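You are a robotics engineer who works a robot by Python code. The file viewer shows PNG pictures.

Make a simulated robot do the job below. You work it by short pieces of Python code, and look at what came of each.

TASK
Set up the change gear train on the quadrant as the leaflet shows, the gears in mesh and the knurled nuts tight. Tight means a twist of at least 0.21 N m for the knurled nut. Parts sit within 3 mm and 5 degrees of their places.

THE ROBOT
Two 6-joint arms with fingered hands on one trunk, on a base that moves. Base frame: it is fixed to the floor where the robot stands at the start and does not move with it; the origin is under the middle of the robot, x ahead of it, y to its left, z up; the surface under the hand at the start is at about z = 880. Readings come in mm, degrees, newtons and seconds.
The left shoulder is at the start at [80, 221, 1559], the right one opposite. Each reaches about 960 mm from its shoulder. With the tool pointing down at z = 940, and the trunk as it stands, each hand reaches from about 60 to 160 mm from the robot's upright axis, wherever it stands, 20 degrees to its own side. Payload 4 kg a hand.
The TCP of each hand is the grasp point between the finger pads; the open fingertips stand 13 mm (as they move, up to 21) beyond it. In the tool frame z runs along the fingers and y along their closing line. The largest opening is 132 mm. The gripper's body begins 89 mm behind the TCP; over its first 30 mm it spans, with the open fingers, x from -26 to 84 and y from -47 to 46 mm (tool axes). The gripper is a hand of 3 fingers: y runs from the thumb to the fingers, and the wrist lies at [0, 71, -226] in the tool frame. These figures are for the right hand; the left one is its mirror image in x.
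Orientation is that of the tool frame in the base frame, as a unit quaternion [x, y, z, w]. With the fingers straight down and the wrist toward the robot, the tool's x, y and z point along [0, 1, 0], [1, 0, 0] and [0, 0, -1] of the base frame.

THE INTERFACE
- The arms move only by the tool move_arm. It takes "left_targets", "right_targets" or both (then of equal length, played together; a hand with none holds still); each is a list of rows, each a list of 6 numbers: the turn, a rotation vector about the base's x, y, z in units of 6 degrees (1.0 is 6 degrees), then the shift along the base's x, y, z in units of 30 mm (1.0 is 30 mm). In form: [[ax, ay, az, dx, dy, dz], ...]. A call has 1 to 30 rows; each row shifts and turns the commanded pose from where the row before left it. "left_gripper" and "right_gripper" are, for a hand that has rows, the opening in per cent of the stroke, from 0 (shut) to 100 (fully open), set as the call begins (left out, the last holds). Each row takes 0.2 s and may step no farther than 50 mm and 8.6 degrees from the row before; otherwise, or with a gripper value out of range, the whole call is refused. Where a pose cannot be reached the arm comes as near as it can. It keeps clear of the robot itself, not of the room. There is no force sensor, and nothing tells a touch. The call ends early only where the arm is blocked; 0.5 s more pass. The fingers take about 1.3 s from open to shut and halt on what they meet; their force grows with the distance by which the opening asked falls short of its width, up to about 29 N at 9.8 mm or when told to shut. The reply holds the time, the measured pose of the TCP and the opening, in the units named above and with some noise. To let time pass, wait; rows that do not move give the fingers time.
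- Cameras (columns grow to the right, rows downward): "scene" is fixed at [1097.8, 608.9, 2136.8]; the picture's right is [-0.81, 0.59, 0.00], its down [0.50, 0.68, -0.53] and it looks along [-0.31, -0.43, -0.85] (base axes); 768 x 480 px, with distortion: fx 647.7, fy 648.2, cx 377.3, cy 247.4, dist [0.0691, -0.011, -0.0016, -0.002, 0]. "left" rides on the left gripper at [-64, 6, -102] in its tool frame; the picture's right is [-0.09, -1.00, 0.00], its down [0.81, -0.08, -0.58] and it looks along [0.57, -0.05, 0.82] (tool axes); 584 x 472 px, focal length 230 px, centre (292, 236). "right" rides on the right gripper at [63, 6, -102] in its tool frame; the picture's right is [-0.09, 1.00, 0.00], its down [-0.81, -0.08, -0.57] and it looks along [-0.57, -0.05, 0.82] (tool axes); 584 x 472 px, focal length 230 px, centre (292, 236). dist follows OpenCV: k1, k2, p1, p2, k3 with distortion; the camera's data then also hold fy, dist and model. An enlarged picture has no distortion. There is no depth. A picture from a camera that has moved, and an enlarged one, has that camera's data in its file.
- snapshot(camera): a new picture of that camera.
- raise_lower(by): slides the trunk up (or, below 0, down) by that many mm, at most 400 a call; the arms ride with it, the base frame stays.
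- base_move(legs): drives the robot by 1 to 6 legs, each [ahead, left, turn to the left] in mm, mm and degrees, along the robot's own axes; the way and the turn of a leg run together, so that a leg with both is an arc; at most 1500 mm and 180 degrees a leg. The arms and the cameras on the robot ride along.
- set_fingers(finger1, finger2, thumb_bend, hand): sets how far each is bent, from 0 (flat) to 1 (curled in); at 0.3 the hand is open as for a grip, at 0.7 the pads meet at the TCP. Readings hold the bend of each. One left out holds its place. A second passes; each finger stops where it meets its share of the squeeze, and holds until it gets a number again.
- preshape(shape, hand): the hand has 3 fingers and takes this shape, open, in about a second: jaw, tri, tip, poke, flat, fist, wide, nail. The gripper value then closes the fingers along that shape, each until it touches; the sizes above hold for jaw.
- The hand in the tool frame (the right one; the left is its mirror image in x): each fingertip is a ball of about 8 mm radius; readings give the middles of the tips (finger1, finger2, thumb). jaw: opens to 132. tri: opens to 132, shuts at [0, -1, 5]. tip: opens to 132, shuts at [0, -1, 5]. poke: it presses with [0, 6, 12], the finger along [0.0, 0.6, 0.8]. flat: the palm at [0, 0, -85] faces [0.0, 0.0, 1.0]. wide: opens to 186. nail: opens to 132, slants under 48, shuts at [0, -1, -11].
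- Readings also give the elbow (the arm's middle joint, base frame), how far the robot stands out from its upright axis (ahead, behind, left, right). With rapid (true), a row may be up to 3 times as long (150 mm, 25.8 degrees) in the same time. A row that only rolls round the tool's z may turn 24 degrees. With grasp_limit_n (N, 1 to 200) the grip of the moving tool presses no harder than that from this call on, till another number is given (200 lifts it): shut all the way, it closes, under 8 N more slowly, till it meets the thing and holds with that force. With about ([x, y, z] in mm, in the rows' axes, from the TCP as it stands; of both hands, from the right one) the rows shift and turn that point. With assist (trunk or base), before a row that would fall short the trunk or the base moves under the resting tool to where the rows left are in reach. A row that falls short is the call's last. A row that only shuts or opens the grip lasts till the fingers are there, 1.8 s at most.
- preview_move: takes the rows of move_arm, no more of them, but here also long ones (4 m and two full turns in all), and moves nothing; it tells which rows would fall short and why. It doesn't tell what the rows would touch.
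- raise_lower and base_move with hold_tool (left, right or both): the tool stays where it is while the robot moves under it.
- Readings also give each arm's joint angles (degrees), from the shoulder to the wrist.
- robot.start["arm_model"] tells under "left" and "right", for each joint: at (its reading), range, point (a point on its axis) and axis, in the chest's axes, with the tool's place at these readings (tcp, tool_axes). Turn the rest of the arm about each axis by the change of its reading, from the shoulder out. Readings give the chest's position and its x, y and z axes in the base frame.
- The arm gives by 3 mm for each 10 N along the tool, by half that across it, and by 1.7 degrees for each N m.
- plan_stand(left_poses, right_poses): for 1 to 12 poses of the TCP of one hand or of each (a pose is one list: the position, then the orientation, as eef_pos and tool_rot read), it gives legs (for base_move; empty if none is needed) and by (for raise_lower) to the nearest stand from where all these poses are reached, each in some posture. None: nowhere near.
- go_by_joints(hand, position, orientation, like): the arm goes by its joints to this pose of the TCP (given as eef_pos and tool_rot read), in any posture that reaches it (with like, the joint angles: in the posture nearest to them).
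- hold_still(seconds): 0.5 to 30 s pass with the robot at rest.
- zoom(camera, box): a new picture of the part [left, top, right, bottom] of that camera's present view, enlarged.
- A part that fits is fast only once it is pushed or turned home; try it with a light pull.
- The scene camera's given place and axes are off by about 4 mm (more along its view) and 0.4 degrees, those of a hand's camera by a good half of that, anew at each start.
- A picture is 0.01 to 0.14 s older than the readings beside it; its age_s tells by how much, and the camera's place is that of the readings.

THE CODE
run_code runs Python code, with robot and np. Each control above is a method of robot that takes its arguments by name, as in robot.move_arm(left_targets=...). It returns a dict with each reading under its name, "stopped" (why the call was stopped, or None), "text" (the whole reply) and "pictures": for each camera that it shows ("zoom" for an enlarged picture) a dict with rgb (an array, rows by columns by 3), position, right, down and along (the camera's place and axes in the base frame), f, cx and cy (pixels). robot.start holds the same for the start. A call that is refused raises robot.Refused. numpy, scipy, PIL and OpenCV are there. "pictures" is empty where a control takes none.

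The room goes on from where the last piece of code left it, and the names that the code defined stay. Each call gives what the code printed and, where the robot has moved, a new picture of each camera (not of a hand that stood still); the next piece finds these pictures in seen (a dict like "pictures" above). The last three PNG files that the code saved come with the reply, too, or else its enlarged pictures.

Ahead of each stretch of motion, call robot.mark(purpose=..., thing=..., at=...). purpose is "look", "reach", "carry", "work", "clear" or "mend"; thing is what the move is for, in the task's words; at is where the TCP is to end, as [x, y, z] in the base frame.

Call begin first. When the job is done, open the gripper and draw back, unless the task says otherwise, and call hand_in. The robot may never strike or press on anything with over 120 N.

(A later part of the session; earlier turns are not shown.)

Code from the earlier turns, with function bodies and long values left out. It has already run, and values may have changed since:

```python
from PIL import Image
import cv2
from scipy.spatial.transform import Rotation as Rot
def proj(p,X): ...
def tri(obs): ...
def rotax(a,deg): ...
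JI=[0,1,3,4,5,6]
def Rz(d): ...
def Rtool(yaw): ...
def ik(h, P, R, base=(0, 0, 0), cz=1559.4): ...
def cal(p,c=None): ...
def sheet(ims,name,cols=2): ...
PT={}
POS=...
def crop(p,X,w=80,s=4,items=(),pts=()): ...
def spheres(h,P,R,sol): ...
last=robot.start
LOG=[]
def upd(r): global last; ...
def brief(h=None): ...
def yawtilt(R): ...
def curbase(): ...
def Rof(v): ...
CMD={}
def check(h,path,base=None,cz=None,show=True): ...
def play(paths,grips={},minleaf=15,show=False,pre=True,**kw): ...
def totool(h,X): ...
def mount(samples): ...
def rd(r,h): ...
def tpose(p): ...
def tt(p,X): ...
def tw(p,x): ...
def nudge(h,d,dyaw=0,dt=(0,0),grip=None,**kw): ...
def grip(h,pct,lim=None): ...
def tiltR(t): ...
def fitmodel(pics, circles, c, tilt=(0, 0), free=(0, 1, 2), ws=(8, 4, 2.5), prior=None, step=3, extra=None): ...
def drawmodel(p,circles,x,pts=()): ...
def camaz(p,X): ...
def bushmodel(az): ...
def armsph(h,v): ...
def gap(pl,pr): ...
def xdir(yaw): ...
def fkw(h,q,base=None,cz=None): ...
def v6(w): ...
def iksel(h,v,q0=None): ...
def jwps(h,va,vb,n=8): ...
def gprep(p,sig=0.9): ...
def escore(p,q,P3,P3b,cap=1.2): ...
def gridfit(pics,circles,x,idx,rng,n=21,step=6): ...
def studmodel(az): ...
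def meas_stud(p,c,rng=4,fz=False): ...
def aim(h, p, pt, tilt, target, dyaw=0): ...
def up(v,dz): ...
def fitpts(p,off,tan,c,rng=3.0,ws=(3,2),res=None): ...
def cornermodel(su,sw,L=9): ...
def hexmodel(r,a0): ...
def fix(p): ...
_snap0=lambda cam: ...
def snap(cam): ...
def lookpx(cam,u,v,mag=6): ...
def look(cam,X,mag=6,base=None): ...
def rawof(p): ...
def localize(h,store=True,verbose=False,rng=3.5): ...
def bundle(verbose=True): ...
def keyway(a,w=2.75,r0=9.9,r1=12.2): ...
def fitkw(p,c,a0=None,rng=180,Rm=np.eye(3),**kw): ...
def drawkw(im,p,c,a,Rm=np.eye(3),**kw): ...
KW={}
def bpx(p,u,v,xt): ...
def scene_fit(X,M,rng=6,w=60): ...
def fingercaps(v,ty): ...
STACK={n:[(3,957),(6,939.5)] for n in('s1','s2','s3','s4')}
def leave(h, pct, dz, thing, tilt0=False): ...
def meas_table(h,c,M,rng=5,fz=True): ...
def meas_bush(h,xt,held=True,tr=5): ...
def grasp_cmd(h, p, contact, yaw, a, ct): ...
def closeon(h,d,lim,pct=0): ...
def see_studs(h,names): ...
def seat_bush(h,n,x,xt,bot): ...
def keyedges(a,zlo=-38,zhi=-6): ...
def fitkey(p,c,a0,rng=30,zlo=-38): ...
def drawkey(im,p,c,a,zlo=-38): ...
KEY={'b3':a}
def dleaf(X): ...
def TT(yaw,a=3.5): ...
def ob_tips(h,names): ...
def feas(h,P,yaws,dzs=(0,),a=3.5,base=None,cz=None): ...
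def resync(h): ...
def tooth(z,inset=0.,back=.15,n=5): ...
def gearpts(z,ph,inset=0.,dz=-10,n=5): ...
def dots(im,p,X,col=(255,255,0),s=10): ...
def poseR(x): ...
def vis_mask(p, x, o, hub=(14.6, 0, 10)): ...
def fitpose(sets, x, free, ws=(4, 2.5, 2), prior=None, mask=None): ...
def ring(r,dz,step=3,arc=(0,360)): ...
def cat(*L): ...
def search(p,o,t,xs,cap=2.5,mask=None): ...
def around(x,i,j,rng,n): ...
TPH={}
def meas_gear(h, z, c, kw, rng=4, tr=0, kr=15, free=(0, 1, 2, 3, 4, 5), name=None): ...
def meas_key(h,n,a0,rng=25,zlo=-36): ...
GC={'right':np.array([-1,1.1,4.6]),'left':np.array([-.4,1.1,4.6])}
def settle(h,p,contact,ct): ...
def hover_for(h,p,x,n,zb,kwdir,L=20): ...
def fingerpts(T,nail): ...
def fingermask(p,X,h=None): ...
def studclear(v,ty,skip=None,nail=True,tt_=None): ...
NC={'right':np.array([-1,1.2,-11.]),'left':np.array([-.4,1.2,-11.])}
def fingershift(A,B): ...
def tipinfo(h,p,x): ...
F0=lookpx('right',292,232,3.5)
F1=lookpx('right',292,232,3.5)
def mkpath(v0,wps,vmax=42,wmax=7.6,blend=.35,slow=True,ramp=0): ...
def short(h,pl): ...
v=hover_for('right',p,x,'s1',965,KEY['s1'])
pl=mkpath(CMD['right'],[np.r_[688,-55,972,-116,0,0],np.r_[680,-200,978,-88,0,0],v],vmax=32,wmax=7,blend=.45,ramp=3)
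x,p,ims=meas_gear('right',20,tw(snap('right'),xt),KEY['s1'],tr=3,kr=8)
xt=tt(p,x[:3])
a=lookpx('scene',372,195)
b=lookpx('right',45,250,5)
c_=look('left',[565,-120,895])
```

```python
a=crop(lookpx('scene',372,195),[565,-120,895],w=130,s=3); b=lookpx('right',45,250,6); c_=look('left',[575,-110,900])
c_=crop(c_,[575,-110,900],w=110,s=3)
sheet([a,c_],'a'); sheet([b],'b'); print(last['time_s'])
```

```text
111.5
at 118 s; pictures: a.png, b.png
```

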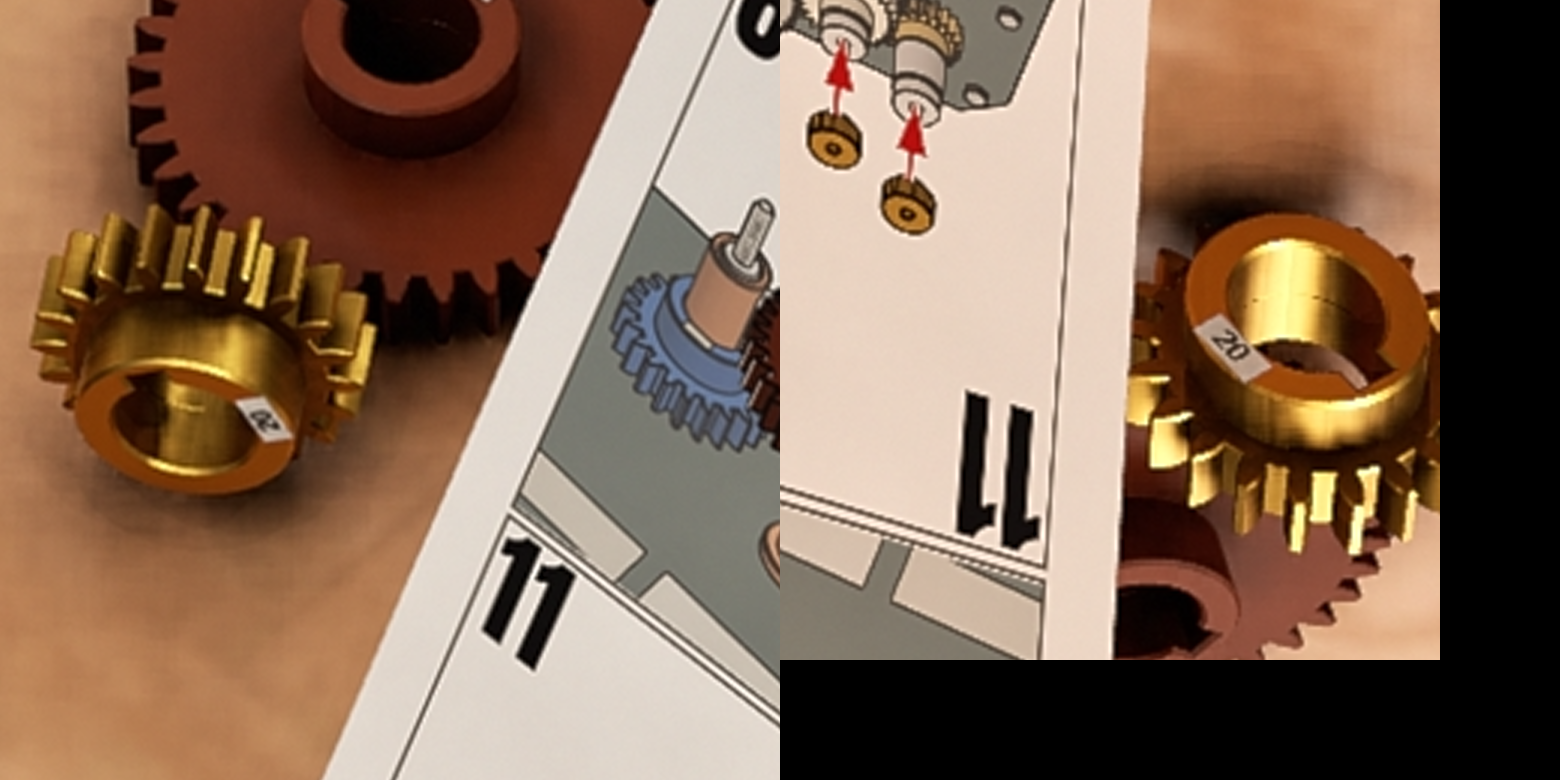

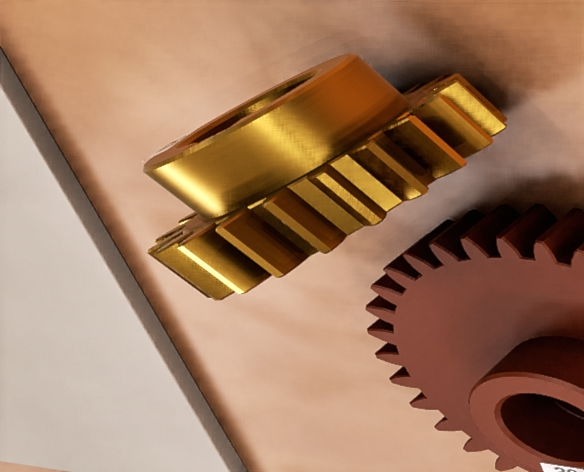

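```python
X,e=tri([(cal(a),188,427),(cal(c_),528,310),(cal(b),255,110)]); print(X,e)
best=[]
o,t=cat(ring(9.85,0,8,(24,336)),ring(13.9,0,8))
for az in range(20,80,2):
    for el in range(-10,25,2):
        ax=np.array([np.cos(np.radians(az))*np.cos(np.radians(el)),np.sin(np.radians(az))*np.cos(np.radians(el)),np.sin(np.radians(el))])
        rv=np.cross([0,0,1.],ax); rv=rv/np.linalg.norm(rv)*(90-el); xx=np.r_[X,rv[:2],0]; R=poseR(xx)
        best.append((sum(escore(pp,cal(pp),X+o@R.T,X+(o+.1*t)@R.T,1) for pp in(a,c_)),az,el,xx))
best.sort(key=lambda s:-s[0]); print([s[:3] for s in best[:4]]); xx=best[0][3]
O=cat(ring(9.85,0,4),ring(13.9,0,4))
xx,inf=fitpose([(a,*O,1),(c_,*O,1)],xx,(0,1,2,3,4),(10,6,4)); R=poseR(xx); gax=R[:,2]; print(xx,inf,'axis',gax,np.degrees(np.arctan2(gax[1],gax[0])),np.degrees(np.arcsin(gax[2])))
Oall=np.r_[O[0],ring(22,-10,5)[0],ring(22,-20,5)[0]]
sheet([dots(pp['rgb'].copy(),pp,xx[:3]+Oall@R.T,(0,255,0),16) for pp in(a,b)],'a')
print('lowest',(xx[:3]+Oall@R.T)[:,2].min())
x36,p36,im=meas_gear('right',36,[529,-163,900],-79,free=(0,1,5)); POS['g36']=x36[:3]; KW['g36']=x36[5]
```

```text
[ 592.79 -126.45  901.4 ] [0.6015526036391106, 0.5570722534961753, 0.20824689606622396]
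[(np.float64(113.49546953368792), 46, 0), (np.float64(113.11528830909035), 44, 0), (np.float64(111.7831238349126), 44, 2), (np.float64(110.36229159350088), 48, -2)]
[ 591.76 -128.77  898.37  -62.61   64.35    0.  ] 163/0.81 150/0.86 axis [0.72 0.7  0.  ] 44.215002879363446 0.21495678057927606
lowest 876.2939908331377
gear 36 top [ 530.14 -162.56  900.  ] tilt [0. 0.] keyway -80.00 (seen -80.00 q2.0) tooth-phase 0.11/0.11 bottom [ 530.14 -162.56  880.  ] 193/0.51 321/0.26 tool [-102.84 -229.93   75.99] TCP [ 731.42 -316.12  971.58]
at 120 s; pictures: a.png
```

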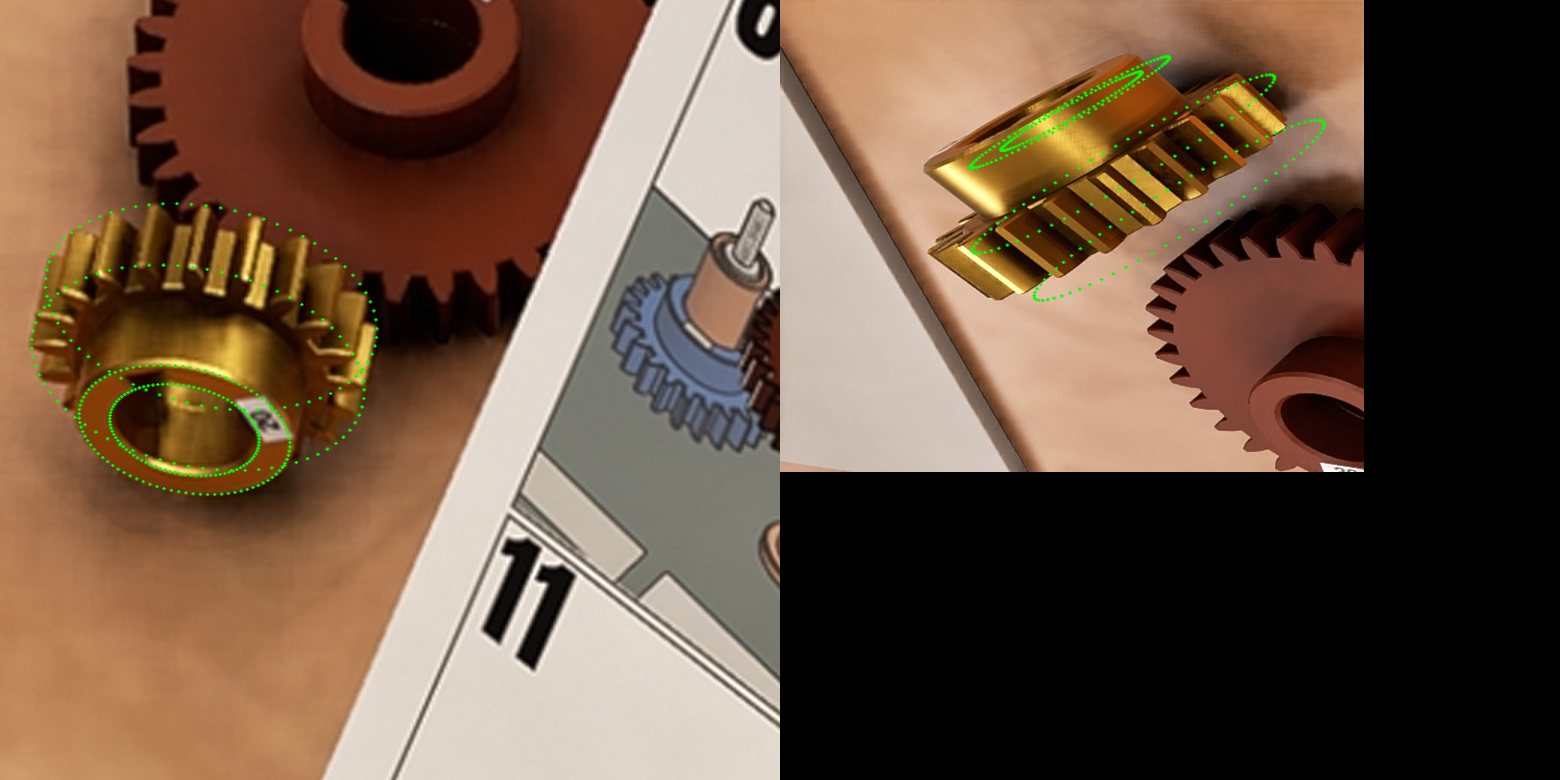

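```python
gh=np.array([592.8,-126.5,901.7]); gax=Rz(44)@[1.,0,0]; gm=gh-10*gax
def vofR(P,R,near):
    y,t=yawtilt(R); return np.r_[P,near+(y-near+180)%360-180,t]
def evalv(h,v,ty=26,nail=False):
    b,c=curbase(); S=ik(h,v[:3],Rof(v),b,c)
    if not S: return None
    s=max(S,key=lambda s:s[1]); X,r=spheres(h,v[:3],Rof(v),s); z=-11 if nail else 5
    F,fr=fingerpts([[12,ty,z],[-12,ty,z],[0,-ty,z]],nail); F=v[:3]+F@Rof(v).T
    return s[0][JI].round(0).tolist(),round(s[1]),'leaf %.0f fingers %.0f low %.0f'%((dleaf(X)-r)[:-4].min(),(dleaf(F)-fr).min(),min((F[:,2]-fr).min(),(X[:-4,2]-r[:-4]).min()))
for lean in(-35,-25,-15,0,15,25,35):
    R=rotax(gax,lean)@Rtool(-136); P=gm-R[:,2]*11-R@[0,0,4.5]; v=vofR(P,R,-136); print(lean,v,R[:,2],evalv('right',v))
for yw in(-80,-100,-120):
    R=rotax(xdir(yw),35)@Rtool(yw); v=vofR(np.array([610,-440,915.]),R,yw); print(yw,v,R[:,1],evalv('right',v))
```

```text
-35 [ 579.43 -127.05  914.4  -136.    -25.18  -24.31] [ 0.4  -0.41 -0.82] ([-48.0, -6.0, 84.0, 129.0, 54.0, 28.0], 35, 'leaf -48 fingers -13 low 895')
-25 [ 581.06 -128.73  915.75 -136.    -17.98  -17.37] [ 0.29 -0.3  -0.91] ([-41.0, -9.0, 90.0, 143.0, 49.0, 20.0], 21, 'leaf -33 fingers -4 low 897')
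-15 [ 582.82 -130.56  916.67 -136.    -10.79  -10.42] [ 0.18 -0.19 -0.97] ([-34.0, -10.0, 94.0, 159.0, 46.0, 10.0], 5, 'leaf -14 fingers 13 low 900')
0 [ 585.61 -133.45  917.2  -136.      0.      0.  ] [ 0.  0. -1.] ([-23.0, -10.0, 96.0, 5.0, -45.0, 172.0], 0, 'leaf 20 fingers 29 low 903')
15 [ 588.39 -136.33  916.67 -136.     10.79   10.42] [-0.18  0.19 -0.97] ([-11.0, -8.0, 92.0, 29.0, -51.0, 156.0], 16, 'leaf 54 fingers 37 low 900')
25 [ 590.16 -138.16  915.75 -136.     17.98   17.37] [-0.29  0.3  -0.91] ([-5.0, -6.0, 87.0, -138.0, 56.0, -31.0], 26, 'leaf 74 fingers 40 low 897')
35 [ 591.78 -139.84  914.4  -136.     25.18   24.31] [-0.4   0.41 -0.82] ([0.0, -2.0, 80.0, -128.0, 62.0, -36.0], 36, 'leaf 92 fingers 44 low 895')
-80 [ 610.   -440.    915.    -80.     34.47    6.08] [ 0.14 -0.81 -0.57] ([51.0, 15.0, 51.0, 53.0, -122.0, 49.0], -7, 'leaf 325 fingers 333 low 887')
-100 [ 610.   -440.    915.   -100.     34.47   -6.08] [-0.14 -0.81 -0.57] ([57.0, 5.0, 64.0, 63.0, -112.0, 60.0], 3, 'leaf 311 fingers 334 low 887')
-120 [ 610.   -440.    915.   -120.     30.31  -17.5 ] [-0.41 -0.71 -0.57] ([61.0, -4.0, 75.0, 71.0, -99.0, 67.0], 16, 'leaf 296 fingers 339 low 887')
at 120 s; pictures: none, as the robot has not moved
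```

```python
brief()
print(GC,NC,STACK)
s=snap('scene'); a=look('scene',[592,-128,900],5); b=snap('right')
sheet([s,a,b],'o',2)
```

```text
t 111.5 stop None base [152.7, -181.7, 15.4] chest [160.3, -182.2, 1586.8]
 left P [ 789.7  259.2 1125.1] yaw 119.80 tilt [-0.17  0.19] open 47.1 q [9.7, 45.0, 0.0, 52.1, 39.9, -92.4, 98.2] tips [[-11.6, 32.2, 5.6], [12.0, 31.8, 6.3], [0.4, -32.9, 3.5]]
 right P [ 731.2 -317.   972.6] yaw -61.40 tilt [0.89 0.7 ] open 0.0 q [16.3, 14.5, 0.0, 76.0, 37.1, -109.3, 67.1] tips [[12.4, 4.7, -11.2], [-11.5, 3.6, -10.8], [-1.1, -4.4, -12.6]]
{'right': array([-1. ,  1.1,  4.6]), 'left': array([-0.4,  1.1,  4.6])} {'right': array([ -1. ,   1.2, -11. ]), 'left': array([ -0.4,   1.2, -11. ])} {'s1': [(3, 957), (6, 939.5), (11.7, 939)], 's2': [(3, 957), (6, 939.5), (11.7, 939)], 's3': [(3, 957), (6, 939.5), (11.7, 939)], 's4': [(3, 957), (6, 939.5), (11.7, 939)]}
at 122 s; pictures: o.png
```

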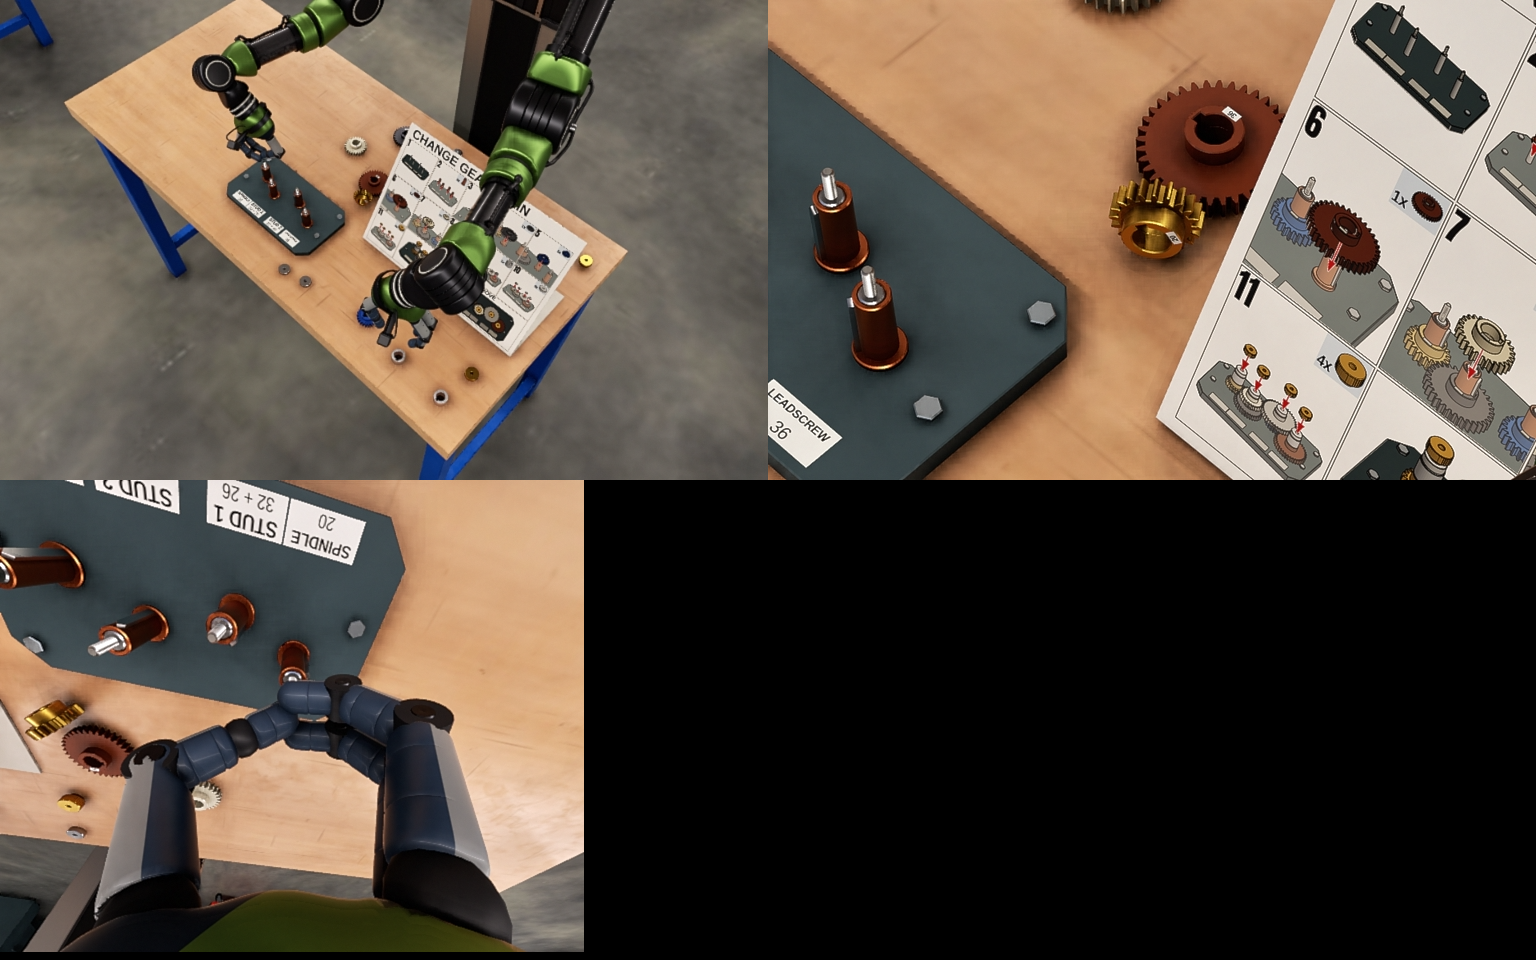

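```python
for r in LOG[-22:]:
    try:
        print('t%.1f'%r['time_s'],r['stopped'],'R',np.round(r['right_eef_pos'],1).tolist() if 'right_eef_pos' in r else None,r['right_opening'],r['right_fingertips'],'| L',np.round(r['left_eef_pos'],0).tolist(),r['left_opening'])
    except Exception as e: print(e,list(r.keys())); break
print(list(last.keys()))
print(last['text'])
a=lookpx('right',320,215,4); b=look('scene',CMD['right'][:3]+[0,0,10],6); c=look('scene',CMD['left'][:3]+[0,0,10],4)
sheet([a,b,c],'o',2)
```

```text
t70.0 None R [260.8, 150.9, 917.3] 41.9 [[12.0, 29.4, 6.6], [-11.5, 28.8, 4.6], [-0.1, -29.5, 4.5]] | L [788.0, 260.0, 1124.0] 47.1
t70.8 None R [258.1, 149.7, 916.7] 41.9 [[12.0, 29.4, 6.6], [-11.5, 28.8, 4.6], [-0.1, -29.5, 4.5]] | L [788.0, 260.0, 1124.0] 47.1
t72.5 None R [258.2, 149.5, 916.5] 7.3 [[12.3, 10.4, 5.9], [-12.4, 15.3, 5.4], [0.1, -10.9, 4.6]] | L [788.0, 260.0, 1124.0] 47.1
t78.5 None R [720.2, -303.7, 1006.9] 7.6 [[12.6, 10.0, 5.8], [-12.0, 13.6, 4.7], [0.1, -10.9, 4.6]] | L [790.0, 260.0, 1125.0] 47.1
t80.2 None R [734.4, -317.7, 977.3] 7.6 [[12.6, 10.0, 5.8], [-11.7, 13.9, 3.8], [0.1, -10.9, 4.6]] | L [790.0, 260.0, 1125.0] 47.1
t81.9 None R [733.4, -318.7, 963.7] 7.6 [[12.6, 10.0, 5.8], [-11.7, 13.9, 3.8], [0.1, -10.9, 4.6]] | L [790.0, 259.0, 1125.0] 47.1
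t83.6 None R [733.5, -319.0, 929.2] 8.0 [[12.6, 10.0, 5.8], [-11.7, 13.9, 3.8], [0.1, -10.9, 4.6]] | L [790.0, 260.0, 1125.0] 47.1
t85.6 None R [733.4, -320.2, 980.7] 22.3 [[12.2, 19.1, 5.3], [-11.7, 18.6, 4.8], [-0.3, -19.3, 3.7]] | L [790.0, 260.0, 1125.0] 47.1
t88.8 None R [701.9, 2.5, 935.8] 46.1 [[11.9, 30.9, 5.7], [-11.2, 30.8, 4.9], [0.6, -31.8, 3.6]] | L [789.0, 260.0, 1125.0] 47.1
t90.4 None R [701.4, -0.5, 904.1] 46.1 [[11.9, 30.9, 5.7], [-11.2, 30.8, 4.9], [0.6, -31.8, 3.6]] | L [789.0, 260.0, 1125.0] 47.1
t91.1 None R [700.7, 0.3, 901.3] 46.1 [[11.9, 30.9, 5.7], [-11.2, 30.8, 4.9], [0.6, -31.8, 3.6]] | L [789.0, 260.0, 1125.0] 47.1
t92.5 None R [700.4, 1.5, 901.4] 29.5 [[11.9, 20.0, 4.7], [-12.0, 19.5, 5.5], [-0.7, -22.1, 2.5]] | L [789.0, 260.0, 1125.0] 47.1
t94.1 None R [699.0, -2.2, 925.9] 28.7 [[11.9, 20.0, 4.7], [-12.0, 19.5, 5.5], [0.4, -21.3, 3.2]] | L [789.0, 260.0, 1125.0] 47.1
t97.1 None R [731.4, -320.2, 986.9] 0.0 [[11.7, 2.0, 3.8], [-11.5, 1.8, 3.9], [0.7, -3.1, 1.9]] | L [790.0, 258.0, 1124.0] 47.1
t98.0 None R [729.2, -319.5, 986.8] 131.0 [[12.5, 70.3, 6.0], [-12.0, 69.9, 7.3], [-0.2, -66.9, 6.9]] | L [790.0, 258.0, 1124.0] 47.1
t100.6 None R [697.9, -19.7, 933.5] 39.8 [[11.5, 28.7, -10.8], [-12.2, 27.3, -10.6], [0.4, -29.1, -11.4]] | L [788.0, 260.0, 1125.0] 47.1
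t102.1 None R [691.8, -18.1, 890.0] 30.5 [[11.8, 23.5, -11.1], [-11.6, 22.7, -10.7], [-0.2, -24.2, -12.0]] | L [788.0, 260.0, 1125.0] 47.1
t102.8 None R [693.5, -18.4, 888.2] 30.5 [[11.8, 23.5, -11.1], [-11.6, 22.7, -10.7], [-0.2, -24.2, -12.0]] | L [788.0, 260.0, 1125.0] 47.1
t104.3 None R [693.5, -18.3, 888.5] 23.0 [[12.2, 20.1, -11.0], [-12.3, 20.0, -11.0], [-0.2, -20.6, -12.8]] | L [788.0, 260.0, 1125.0] 47.1
t105.6 None R [692.9, -21.4, 901.5] 23.2 [[12.2, 20.1, -11.0], [-12.3, 20.0, -11.0], [-0.2, -20.6, -12.8]] | L [788.0, 260.0, 1125.0] 47.1
t107.1 None R [693.0, -21.2, 901.7] 23.2 [[12.2, 20.1, -11.0], [-12.3, 20.0, -11.0], [-0.2, -20.6, -12.8]] | L [788.0, 260.0, 1125.0] 47.1
t111.5 None R [731.2, -317.0, 972.6] 0.0 [[12.4, 4.7, -11.2], [-11.5, 3.6, -10.8], [-1.1, -4.4, -12.6]] | L [790.0, 259.0, 1125.0] 47.1
['stopped', 'text', 'time_s', 'left_eef_pos', 'left_tool_rot', 'left_opening', 'left_shape', 'left_bend', 'left_fingertips', 'left_joint angles', 'left_elbow', 'right_eef_pos', 'right_tool_rot', 'right_opening', 'right_shape', 'right_bend', 'right_fingertips', 'right_joint angles', 'right_elbow', "right joints allow a turn about the tool's z of", 'trunk travel left (down, up)', 'robot x, y, heading', 'stands out', 'chest position', 'chest axes', 'pictures']
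time_s: 111.5
left_eef_pos: [789.7, 259.2, 1125.1]
left_tool_rot: [-0.257, 0.966, -0.001, -0.002]
left_opening: 47.1
left_shape: jaw
left_bend: [0.56, 0.55, 0.56]
left_fingertips: [[-11.6, 32.2, 5.6], [12.0, 31.8, 6.3], [0.4, -32.9, 3.5]]
left_joint angles: [9.7, 45.0, 0.0, 52.1, 39.9, -92.4, 98.2]
left_elbow: [439.0, 175.1, 1346.5]
right_eef_pos: [731.2, -317.0, 972.6]
right_tool_rot: [0.969, 0.247, -0.004, -0.009]
right_opening: 0.0
right_shape: nail
right_bend: [0.76, 0.76, 0.62]
right_fingertips: [[12.4, 4.7, -11.2], [-11.5, 3.6, -10.8], [-1.1, -4.4, -12.6]]
right_joint angles: [16.3, 14.5, 0.0, 76.0, 37.1, -109.3, 67.1]
right_elbow: [424.0, -374.2, 1231.8]
right joints allow a turn about the tool's z of: [100.0, -10.0]
trunk travel left (down, up): [-839.0, 1.0]
robot x, y, heading: [152.7, -181.7, 15.4]
stands out: [816.0, 290.0, 388.0, 412.0]
chest position: [160.3, -182.2, 1586.8]
chest axes: [[0.9647, 0.2633, -0.0032], [-0.2633, 0.9647, 0.0], [0.0031, 0.0009, 1.0]]
at 125 s; pictures: o.png
```

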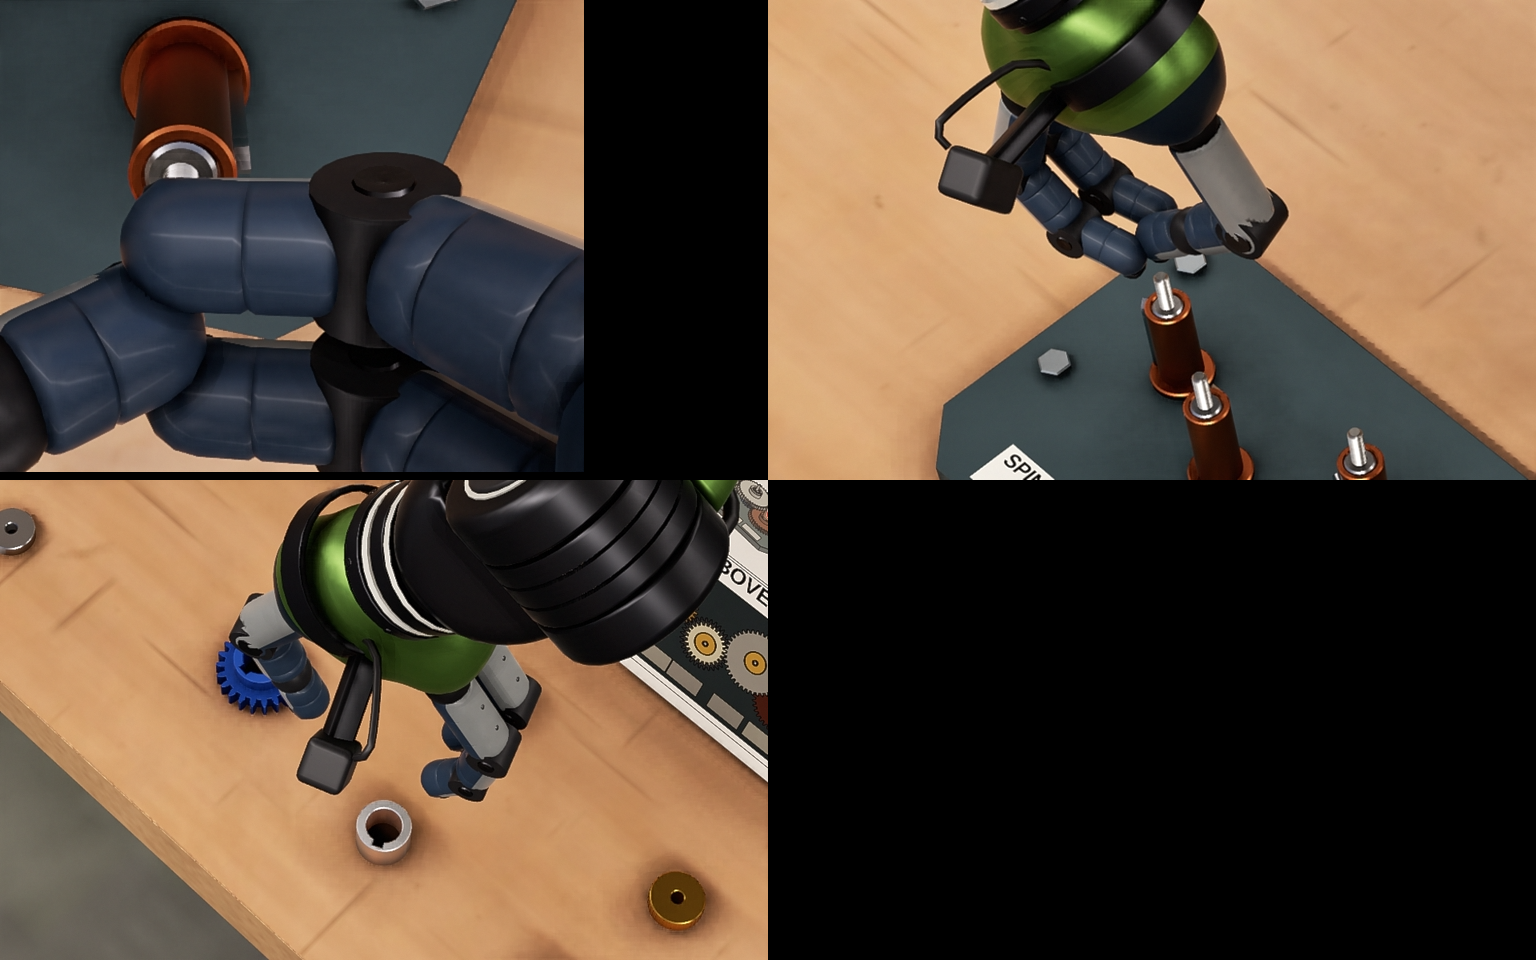

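```python
for h in('right','left'):
    prev=None
    for r in LOG:
        if h+'_fingertips' not in r: continue
        T=np.array(r[h+'_fingertips']); s=(T[0,1]+T[1,1])/2-T[2,1]
        key=(T.tolist(),)
        if key!=prev:
            print(h[0],'t%.1f'%r['time_s'],r[h+'_shape'],'z%.0f'%r[h+'_eef_pos'][2],'open',r[h+'_opening'],'sum %.1f'%s,'off %.1f'%(s-r[h+'_opening']),r[h+'_bend'],T.tolist())
        prev=key
print([k for k in robot.start.keys()])
print(robot.start.get('text','')[:1500])
```

```text
r t1.2 jaw z1014 open 131.7 sum 149.3 off 17.6 [0.3, 0.3, 0.3] [[11.6, 74.3, 5.5], [-11.8, 74.1, 5.3], [-0.1, -75.1, 3.7]]
r t18.1 jaw z999 open 42.4 sum 59.1 off 16.8 [0.57, 0.57, 0.57] [[11.6, 28.9, 5.2], [-12.2, 29.2, 5.0], [0.1, -30.1, 4.3]]
r t53.2 jaw z920 open 10.8 sum 25.3 off 14.5 [0.69, 0.68, 0.66] [[11.8, 11.4, 5.2], [-11.8, 10.6, 4.8], [-0.2, -14.3, 2.5]]
r t56.9 jaw z1006 open 11.0 sum 24.2 off 13.2 [0.69, 0.69, 0.66] [[12.5, 9.9, 4.8], [-11.5, 10.0, 4.8], [-0.2, -14.3, 2.5]]
r t61.0 jaw z933 open 11.0 sum 24.4 off 13.4 [0.7, 0.69, 0.66] [[11.5, 8.9, 4.9], [-11.4, 9.6, 3.6], [0.3, -15.2, 3.8]]
r t62.8 jaw z984 open 24.0 sum 39.1 off 15.1 [0.63, 0.63, 0.62] [[12.0, 19.4, 6.1], [-11.5, 18.8, 4.8], [0.5, -20.0, 3.2]]
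r t68.4 jaw z950 open 41.9 sum 58.6 off 16.7 [0.57, 0.57, 0.57] [[12.0, 29.4, 6.6], [-11.5, 28.8, 4.6], [-0.1, -29.5, 4.5]]
r t72.5 jaw z916 open 7.3 sum 23.8 off 16.4 [0.68, 0.66, 0.68] [[12.3, 10.4, 5.9], [-12.4, 15.3, 5.4], [0.1, -10.9, 4.6]]
r t78.5 jaw z1007 open 7.6 sum 22.7 off 15.1 [0.68, 0.67, 0.68] [[12.6, 10.0, 5.8], [-12.0, 13.6, 4.7], [0.1, -10.9, 4.6]]
r t80.2 jaw z977 open 7.6 sum 22.9 off 15.3 [0.68, 0.67, 0.68] [[12.6, 10.0, 5.8], [-11.7, 13.9, 3.8], [0.1, -10.9, 4.6]]
r t85.6 jaw z981 open 22.3 sum 38.2 off 15.9 [0.63, 0.63, 0.63] [[12.2, 19.1, 5.3], [-11.7, 18.6, 4.8], [-0.3, -19.3, 3.7]]
r t88.8 jaw z936 open 46.1 sum 62.7 off 16.6 [0.56, 0.56, 0.56] [[11.9, 30.9, 5.7], [-11.2, 30.8, 4.9], [0.6, -31.8, 3.6]]
r t92.5 jaw z901 open 29.5 sum 41.9 off 12.4 [0.63, 0.63, 0.6] [[11.9, 20.0, 4.7], [-12.0, 19.5, 5.5], [-0.7, -22.1, 2.5]]
r t94.1 jaw z926 open 28.7 sum 41.0 off 12.3 [0.63, 0.63, 0.61] [[11.9, 20.0, 4.7], [-12.0, 19.5, 5.5], [0.4, -21.3, 3.2]]
r t97.1 jaw z987 open 0.0 sum 5.0 off 5.0 [0.72, 0.72, 0.72] [[11.7, 2.0, 3.8], [-11.5, 1.8, 3.9], [0.7, -3.1, 1.9]]
r t98.0 nail z987 open 131.0 sum 137.0 off 6.0 [0.32, 0.32, 0.3] [[12.5, 70.3, 6.0], [-12.0, 69.9, 7.3], [-0.2, -66.9, 6.9]]
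r t100.6 nail z934 open 39.8 sum 57.1 off 17.3 [0.62, 0.62, 0.48] [[11.5, 28.7, -10.8], [-12.2, 27.3, -10.6], [0.4, -29.1, -11.4]]
r t102.1 nail z890 open 30.5 sum 47.3 off 16.8 [0.66, 0.66, 0.48] [[11.8, 23.5, -11.1], [-11.6, 22.7, -10.7], [-0.2, -24.2, -12.0]]
r t104.3 nail z888 open 23.0 sum 40.7 off 17.7 [0.68, 0.69, 0.48] [[12.2, 20.1, -11.0], [-12.3, 20.0, -11.0], [-0.2, -20.6, -12.8]]
r t111.5 nail z973 open 0.0 sum 8.6 off 8.6 [0.76, 0.76, 0.62] [[12.4, 4.7, -11.2], [-11.5, 3.6, -10.8], [-1.1, -4.4, -12.6]]
l t1.2 jaw z1055 open 132.0 sum 148.1 off 16.1 [0.3, 0.3, 0.3] [[-12.7, 73.5, 5.6], [12.6, 73.9, 5.6], [0.7, -74.4, 4.7]]
l t6.8 jaw z996 open 42.1 sum 59.0 off 16.9 [0.58, 0.58, 0.57] [[-11.7, 27.9, 4.8], [11.6, 28.1, 5.9], [-0.2, -31.0, 4.5]]
l t8.4 jaw z919 open 42.4 sum 59.1 off 16.8 [0.58, 0.58, 0.57] [[-11.7, 27.9, 4.8], [11.8, 28.4, 5.0], [-0.2, -31.0, 4.5]]
l t10.2 jaw z920 open 43.0 sum 59.8 off 16.8 [0.57, 0.58, 0.57] [[-12.1, 29.2, 4.6], [11.8, 28.4, 5.0], [-0.2, -31.0, 4.5]]
l t13.4 jaw z919 open 11.1 sum 23.6 off 12.5 [0.68, 0.69, 0.66] [[-11.6, 11.7, 5.1], [12.4, 9.2, 5.0], [0.0, -13.2, 2.9]]
l t19.5 jaw z984 open 9.5 sum 23.1 off 13.6 [0.68, 0.69, 0.66] [[-11.6, 11.7, 5.1], [12.4, 9.2, 5.0], [0.3, -12.7, 2.4]]
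l t24.2 jaw z983 open 22.6 sum 39.5 off 16.9 [0.63, 0.63, 0.63] [[-11.4, 19.7, 5.1], [12.3, 18.8, 5.8], [-0.5, -20.3, 3.8]]
l t31.0 jaw z950 open 42.1 sum 58.9 off 16.8 [0.57, 0.57, 0.57] [[-11.2, 29.1, 4.6], [12.3, 28.9, 6.7], [-0.9, -29.9, 3.7]]
l t33.4 jaw z919 open 12.5 sum 29.3 off 16.8 [0.66, 0.68, 0.65] [[-12.4, 13.4, 4.5], [11.7, 11.5, 5.1], [-0.6, -16.9, 4.0]]
l t37.2 jaw z1006 open 10.3 sum 22.9 off 12.6 [0.68, 0.7, 0.66] [[-11.8, 10.5, 5.2], [12.5, 8.0, 4.5], [-0.5, -13.7, 2.7]]
l t41.9 jaw z931 open 10.6 sum 23.3 off 12.7 [0.68, 0.7, 0.66] [[-11.8, 10.5, 5.2], [11.7, 8.7, 3.9], [-0.5, -13.7, 2.7]]
l t43.7 jaw z983 open 21.3 sum 39.5 off 18.2 [0.64, 0.63, 0.64] [[-11.3, 20.0, 4.6], [11.9, 19.3, 5.3], [-0.8, -19.9, 3.9]]
l t48.1 jaw z1125 open 47.1 sum 64.9 off 17.8 [0.56, 0.55, 0.56] [[-11.6, 32.2, 5.6], [12.0, 31.8, 6.3], [0.4, -32.9, 3.5]]
['stopped', 'text', 'time_s', 'left_eef_pos', 'left_tool_rot', 'left_opening', 'left_shape', 'left_bend', 'left_fingertips', 'left_joint angles', 'left_elbow', 'right_eef_pos', 'right_tool_rot', 'right_opening', 'right_shape', 'right_bend', 'right_fingertips', 'right_joint angles', 'right_elbow', 'trunk travel left (down, up)', 'robot x, y, heading', 'stands out', 'chest position', 'chest axes', 'pictures', 'arm_model']
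time_s: 0.0
left_eef_pos: [727.5, 220.4, 1027.7]
left_tool_rot: [0.685, 0.685, 0.175, 0.174]
left_opening: 132.0
left_shape: jaw
left_bend: [0.3, 0.3, 0.3]
left_fingertips: [[-12.7, 73.5, 5.6], [12.6, 73.9, 5.6], [0.7, -74.4, 4.7]]
left_joint angles: [0.0, 36.6, 0.0, 56.7, 0.0, -104.6, 0.0]
left_elbow: [333.4, 220.4, 1283.2]
right_eef_pos: [637.3, -241.6, 985.2]
right_tool_rot: [0.707, 0.707, -0.001, -0.001]
right_opening: 131.7
right_shape: jaw
right_bend: [0.3, 0.3, 0.3]
right_fingertips: [[11.6, 74.3, 5.5], [-11.8, 74.1, 5.3], [-0.1, -75.1, 3.7]]
right_joint angles: [2.0, 47.2, 0.0, 29.0, -1.4, -116.1, -2.1]
right_elbow: [380.5, -229.7, 1331.8]
trunk travel left (down, up): [-812.0, 28.0]
robot x, y, heading: [0.9, -2.2, 0.1]
stands out: [807.0, 290.0, 292.0, 295.0]
chest position: [5.5, -1.0, 1559.4]
chest axes: [[1.0, 0.0, -0.0038], [0.0, 1.0, 0.0001], [0.0038, -0.0001, 1.0]]
at 125 s; pictures: none, as the robot has not moved
```

```python
print(gh,gax,gm)
p=look('scene',gh,6)
e1=np.cross([0,0,1],gax); e2=np.array([0,0,1.])
ang=np.arange(0,360,15); 
img=cv2.resize(p['rgb'],None,fx=2,fy=2,interpolation=cv2.INTER_CUBIC)
for r_,col in((9.25,(0,255,0)),(14.5,(0,255,255))):
    X=gh+r_*(np.outer(np.cos(np.radians(ang)),e1)+np.outer(np.sin(np.radians(ang)),e2))
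    uv=proj(cal(p),X)*2
    for a,(u,v) in zip(ang,uv):
        cv2.circle(img,(int(u),int(v)),1,col,-1)
        if r_>10 and a%45==0: cv2.putText(img,str(a),(int(u),int(v)),0,.4,(255,255,255),1)
u,v=proj(cal(p),gh)*2; Image.fromarray(cv2.resize(img[int(v)-220:int(v)+160,int(u)-200:int(u)+200],None,fx=2,fy=2)).save('o.png')
print(e1)
def facegrip(lean,hgt=11.5,dz=0,ct=None,yaw=-136):
    ct=GC['right'] if ct is None else ct
    R=Rot.from_rotvec(np.radians(lean)*gax).as_matrix()@Rtool(yaw)
    up_=-R[:,2]; c=gm+hgt*up_+dz*up_
    return vofR(c-R@ct,R,yaw)
for lean in(0,8,15,20):
    for dz in(0,45):
        v=facegrip(lean,dz=dz); print(lean,dz,v.round(1),evalv('right',v,26),evalv('right',v,74)[2])
```

```text
[ 592.8 -126.5  901.7] [0.72 0.69 0.  ] [ 585.61 -133.45  901.7 ]
[-0.69  0.72  0.  ]
0 0 [ 587.1 -133.4  917.8 -136.     0.     0. ] ([-22.0, -10.0, 95.0, 6.0, -45.0, 171.0], 1, 'leaf 21 fingers 30 low 904') leaf 21 fingers 18 low 904
0 45 [ 587.1 -133.4  962.8 -136.     0.     0. ] ([-22.0, -11.0, 104.0, 5.0, -53.0, 172.0], 0, 'leaf 32 fingers 36 low 949') leaf 32 fingers 34 low 949
8 0 [ 588.6 -135.   917.5 -136.     5.8    5.6] ([-16.0, -9.0, 94.0, 19.0, -48.0, 163.0], 9, 'leaf 40 fingers 34 low 902') leaf 40 fingers 20 low 902
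8 45 [ 593.  -139.5  962.1 -136.     5.8    5.6] ([-15.0, -10.0, 102.0, 18.0, -55.0, 164.0], 8, 'leaf 56 fingers 45 low 947') leaf 56 fingers 40 low 947
15 0 [ 590.  -136.4  917.  -136.    10.8   10.4] ([-11.0, -8.0, 92.0, 29.0, -51.0, 156.0], 16, 'leaf 55 fingers 37 low 900') leaf 55 fingers 21 low 900
15 45 [ 598.1 -144.8  960.5 -136.    10.8   10.4] ([-9.0, -9.0, 100.0, 28.0, -58.0, 158.0], 14, 'leaf 76 fingers 53 low 944') leaf 76 fingers 46 low 944
20 0 [ 590.9 -137.3  916.5 -136.    14.4   13.9] ([-8.0, -7.0, 90.0, -144.0, 53.0, -28.0], 20, 'leaf 65 fingers 39 low 899') leaf 65 fingers 21 low 899
20 45 [ 601.6 -148.4  958.8 -136.    14.4   13.9] ([-5.0, -7.0, 97.0, -145.0, 61.0, -25.0], 19, 'leaf 90 fingers 58 low 941') leaf 90 fingers 49 low 941
at 127 s; pictures: o.png
```

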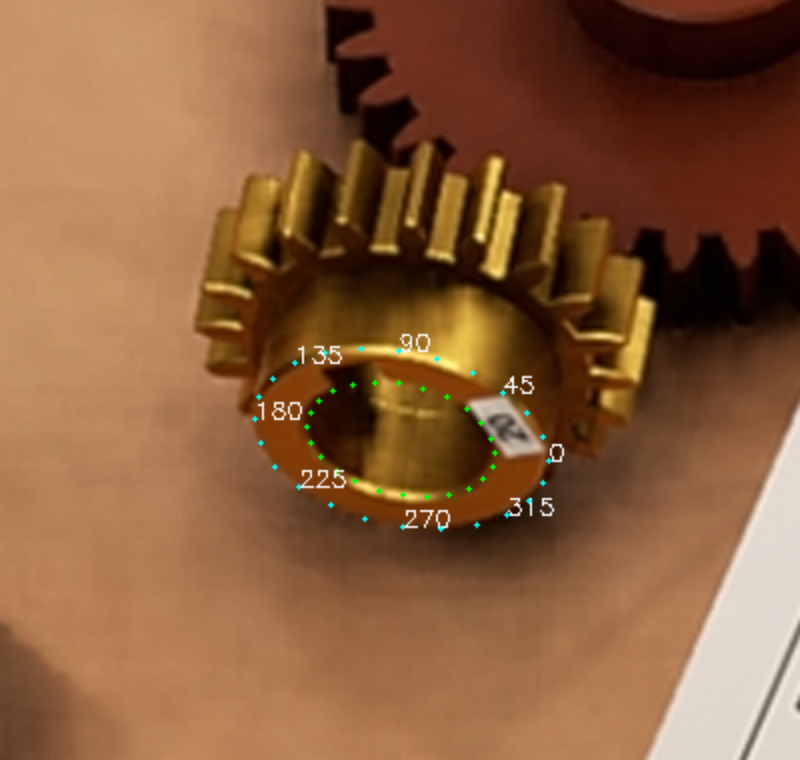

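```python
vh=facegrip(15,12,42); print(vh)
pl=mkpath(CMD['right'],[[700,-272,1002,-80,3,3],[622,-180,990,-124,9,9],vh],vmax=40)
short('right',pl); check('right',pl[::3])
robot.mark(purpose='mend',thing='20-tooth gear',at=[float(a) for a in vh[:3]])
r=play({'right':pl})
r=upd(robot.preshape(shape='jaw',hand='right')); brief('right')
b=snap('right'); p=look('right',gm+[0,0,8],4,base=b)
sheet([b,p,look('scene',gm+[0,0,20],4)],'o',2)
```

```text
[ 597.6  -144.29  958.04 -136.     10.79   10.42]
12 rows; min margin 7 min leaf 56 gap 342
[ 725. -308.  978.  -65.    1.    1.] ([16.0, 13.0, 78.0, 39.0, -108.0, 72.0], 'margin 7 leaf 223')
[ 690. -260. 1000.  -86.    4.    4.] ([12.0, 6.0, 91.0, 45.0, -98.0, 97.0], 'margin 17 leaf 180')
[ 653. -217.  995. -106.    7.    7.] ([6.0, -2.0, 98.0, 43.0, -83.0, 119.0], 'margin 32 leaf 140')
[ 616. -172.  982. -127.    9.    9.] ([-3.0, -7.0, 102.0, 35.0, -67.0, 144.0], 'margin 28 leaf 88')
right t 130.3 cmd [ 597.6  -144.29  958.04 -136.     10.79   10.42] err [ 0.9  -0.01 -1.64  0.06  0.09 -0.06] open 0.0 cz 1585.7 tips [[12.4, 4.7, -11.2], [-11.5, 3.6, -10.8], [-1.1, -4.4, -12.6]]
t 131.3 stop None base [152.7, -181.7, 15.4] chest [159.5, -181.0, 1585.7]
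 right P [ 598.5 -144.3  956.4] yaw -135.84 tilt [10.77 10.42] open 129.3 q [-9.8, -8.4, 0.0, 98.9, 28.3, -57.3, 158.0] tips [[11.2, 67.8, 6.6], [-11.4, 68.0, 6.7], [0.6, -71.0, 4.8]]
at 131 s; pictures: scene, right, o.png
```

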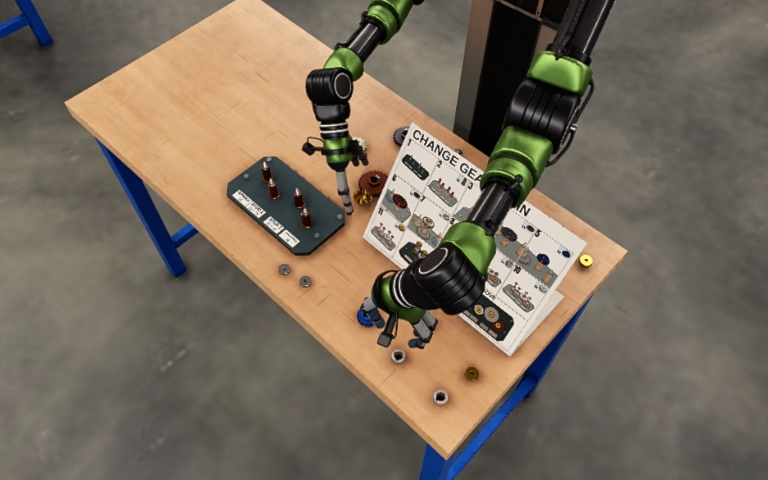

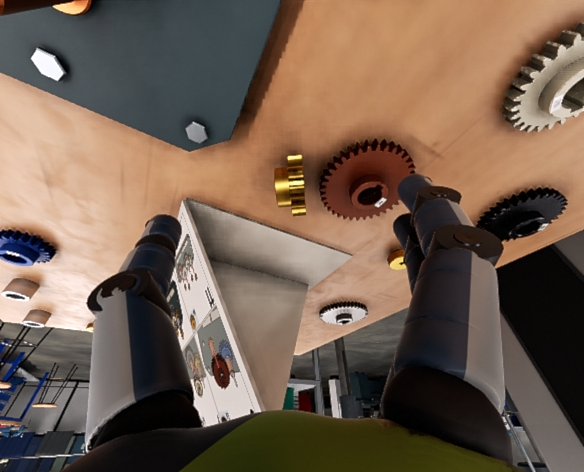

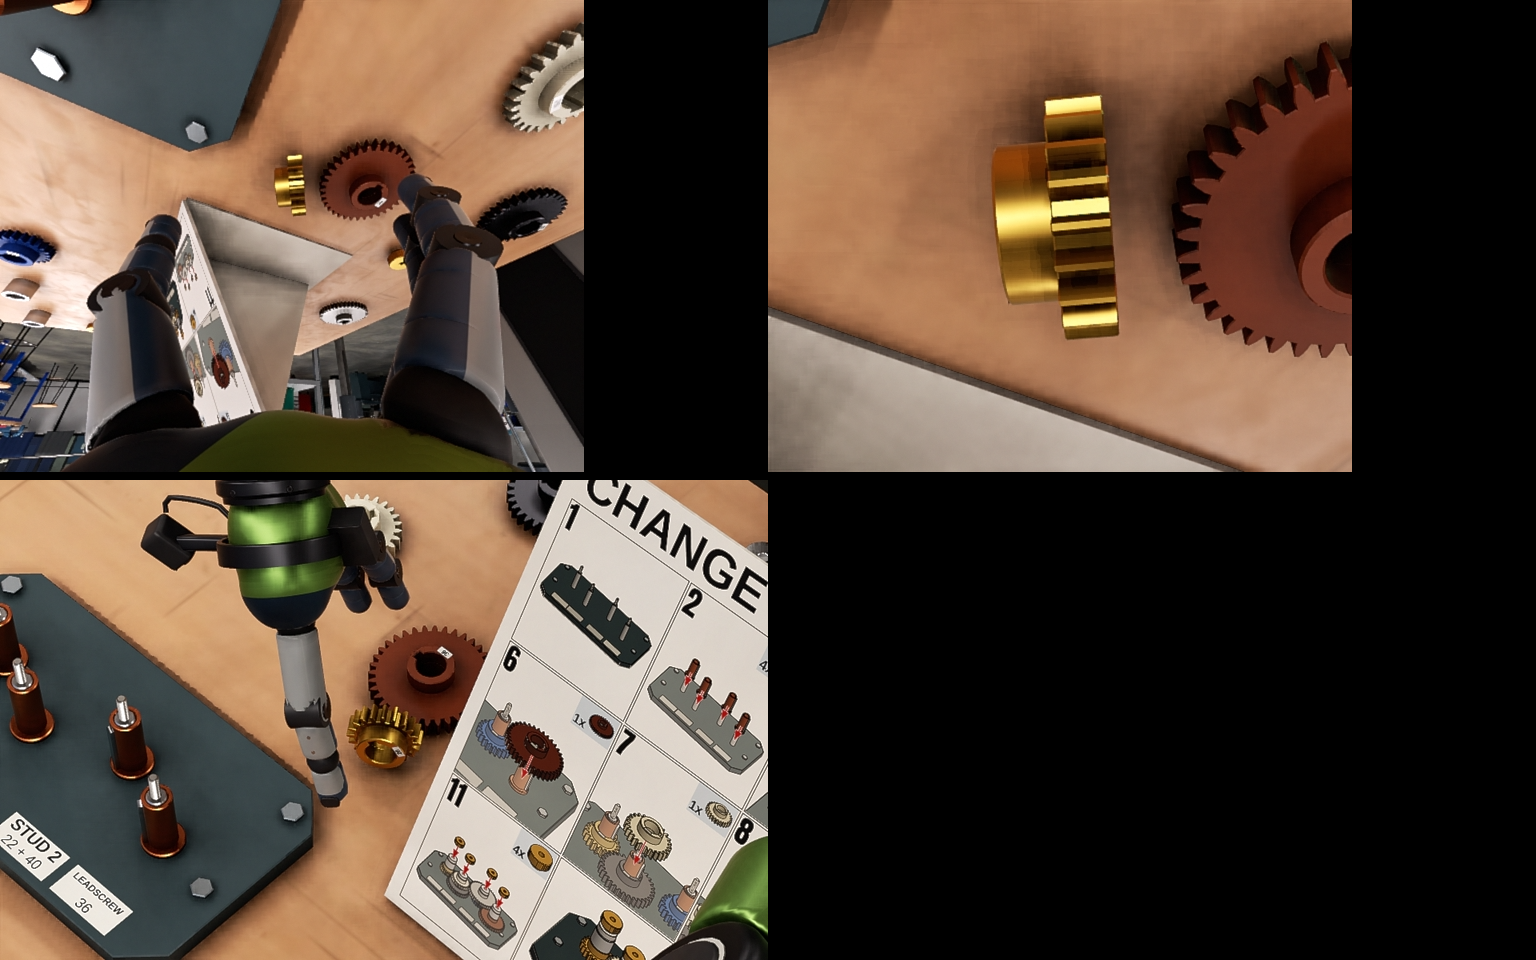

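```python
def stand_model(c,az):
    a=np.array([np.cos(np.radians(az)),np.sin(np.radians(az)),0]); e1=np.cross([0,0,1],a); an=np.radians(np.arange(0,360,6)); C=np.outer(np.cos(an),e1)+np.outer(np.sin(an),[0,0,1])
    return np.r_[c+10*a+14.5*C,c+14.5*C,c+22*C,c-10*a+22*C]
p=look('right',gm+[0,0,4],6)
im=dots(p['rgb'].copy(),p,stand_model(gm,44),(0,255,0))
Image.fromarray(cv2.resize(im,None,fx=2,fy=2)).save('o.png'); print(tpose(p)[0],tt(p,gm))
```

```text
[ 596.65 -142.97  955.95] [ 0.17  1.39 56.15]
at 131 s; pictures: o.png
```

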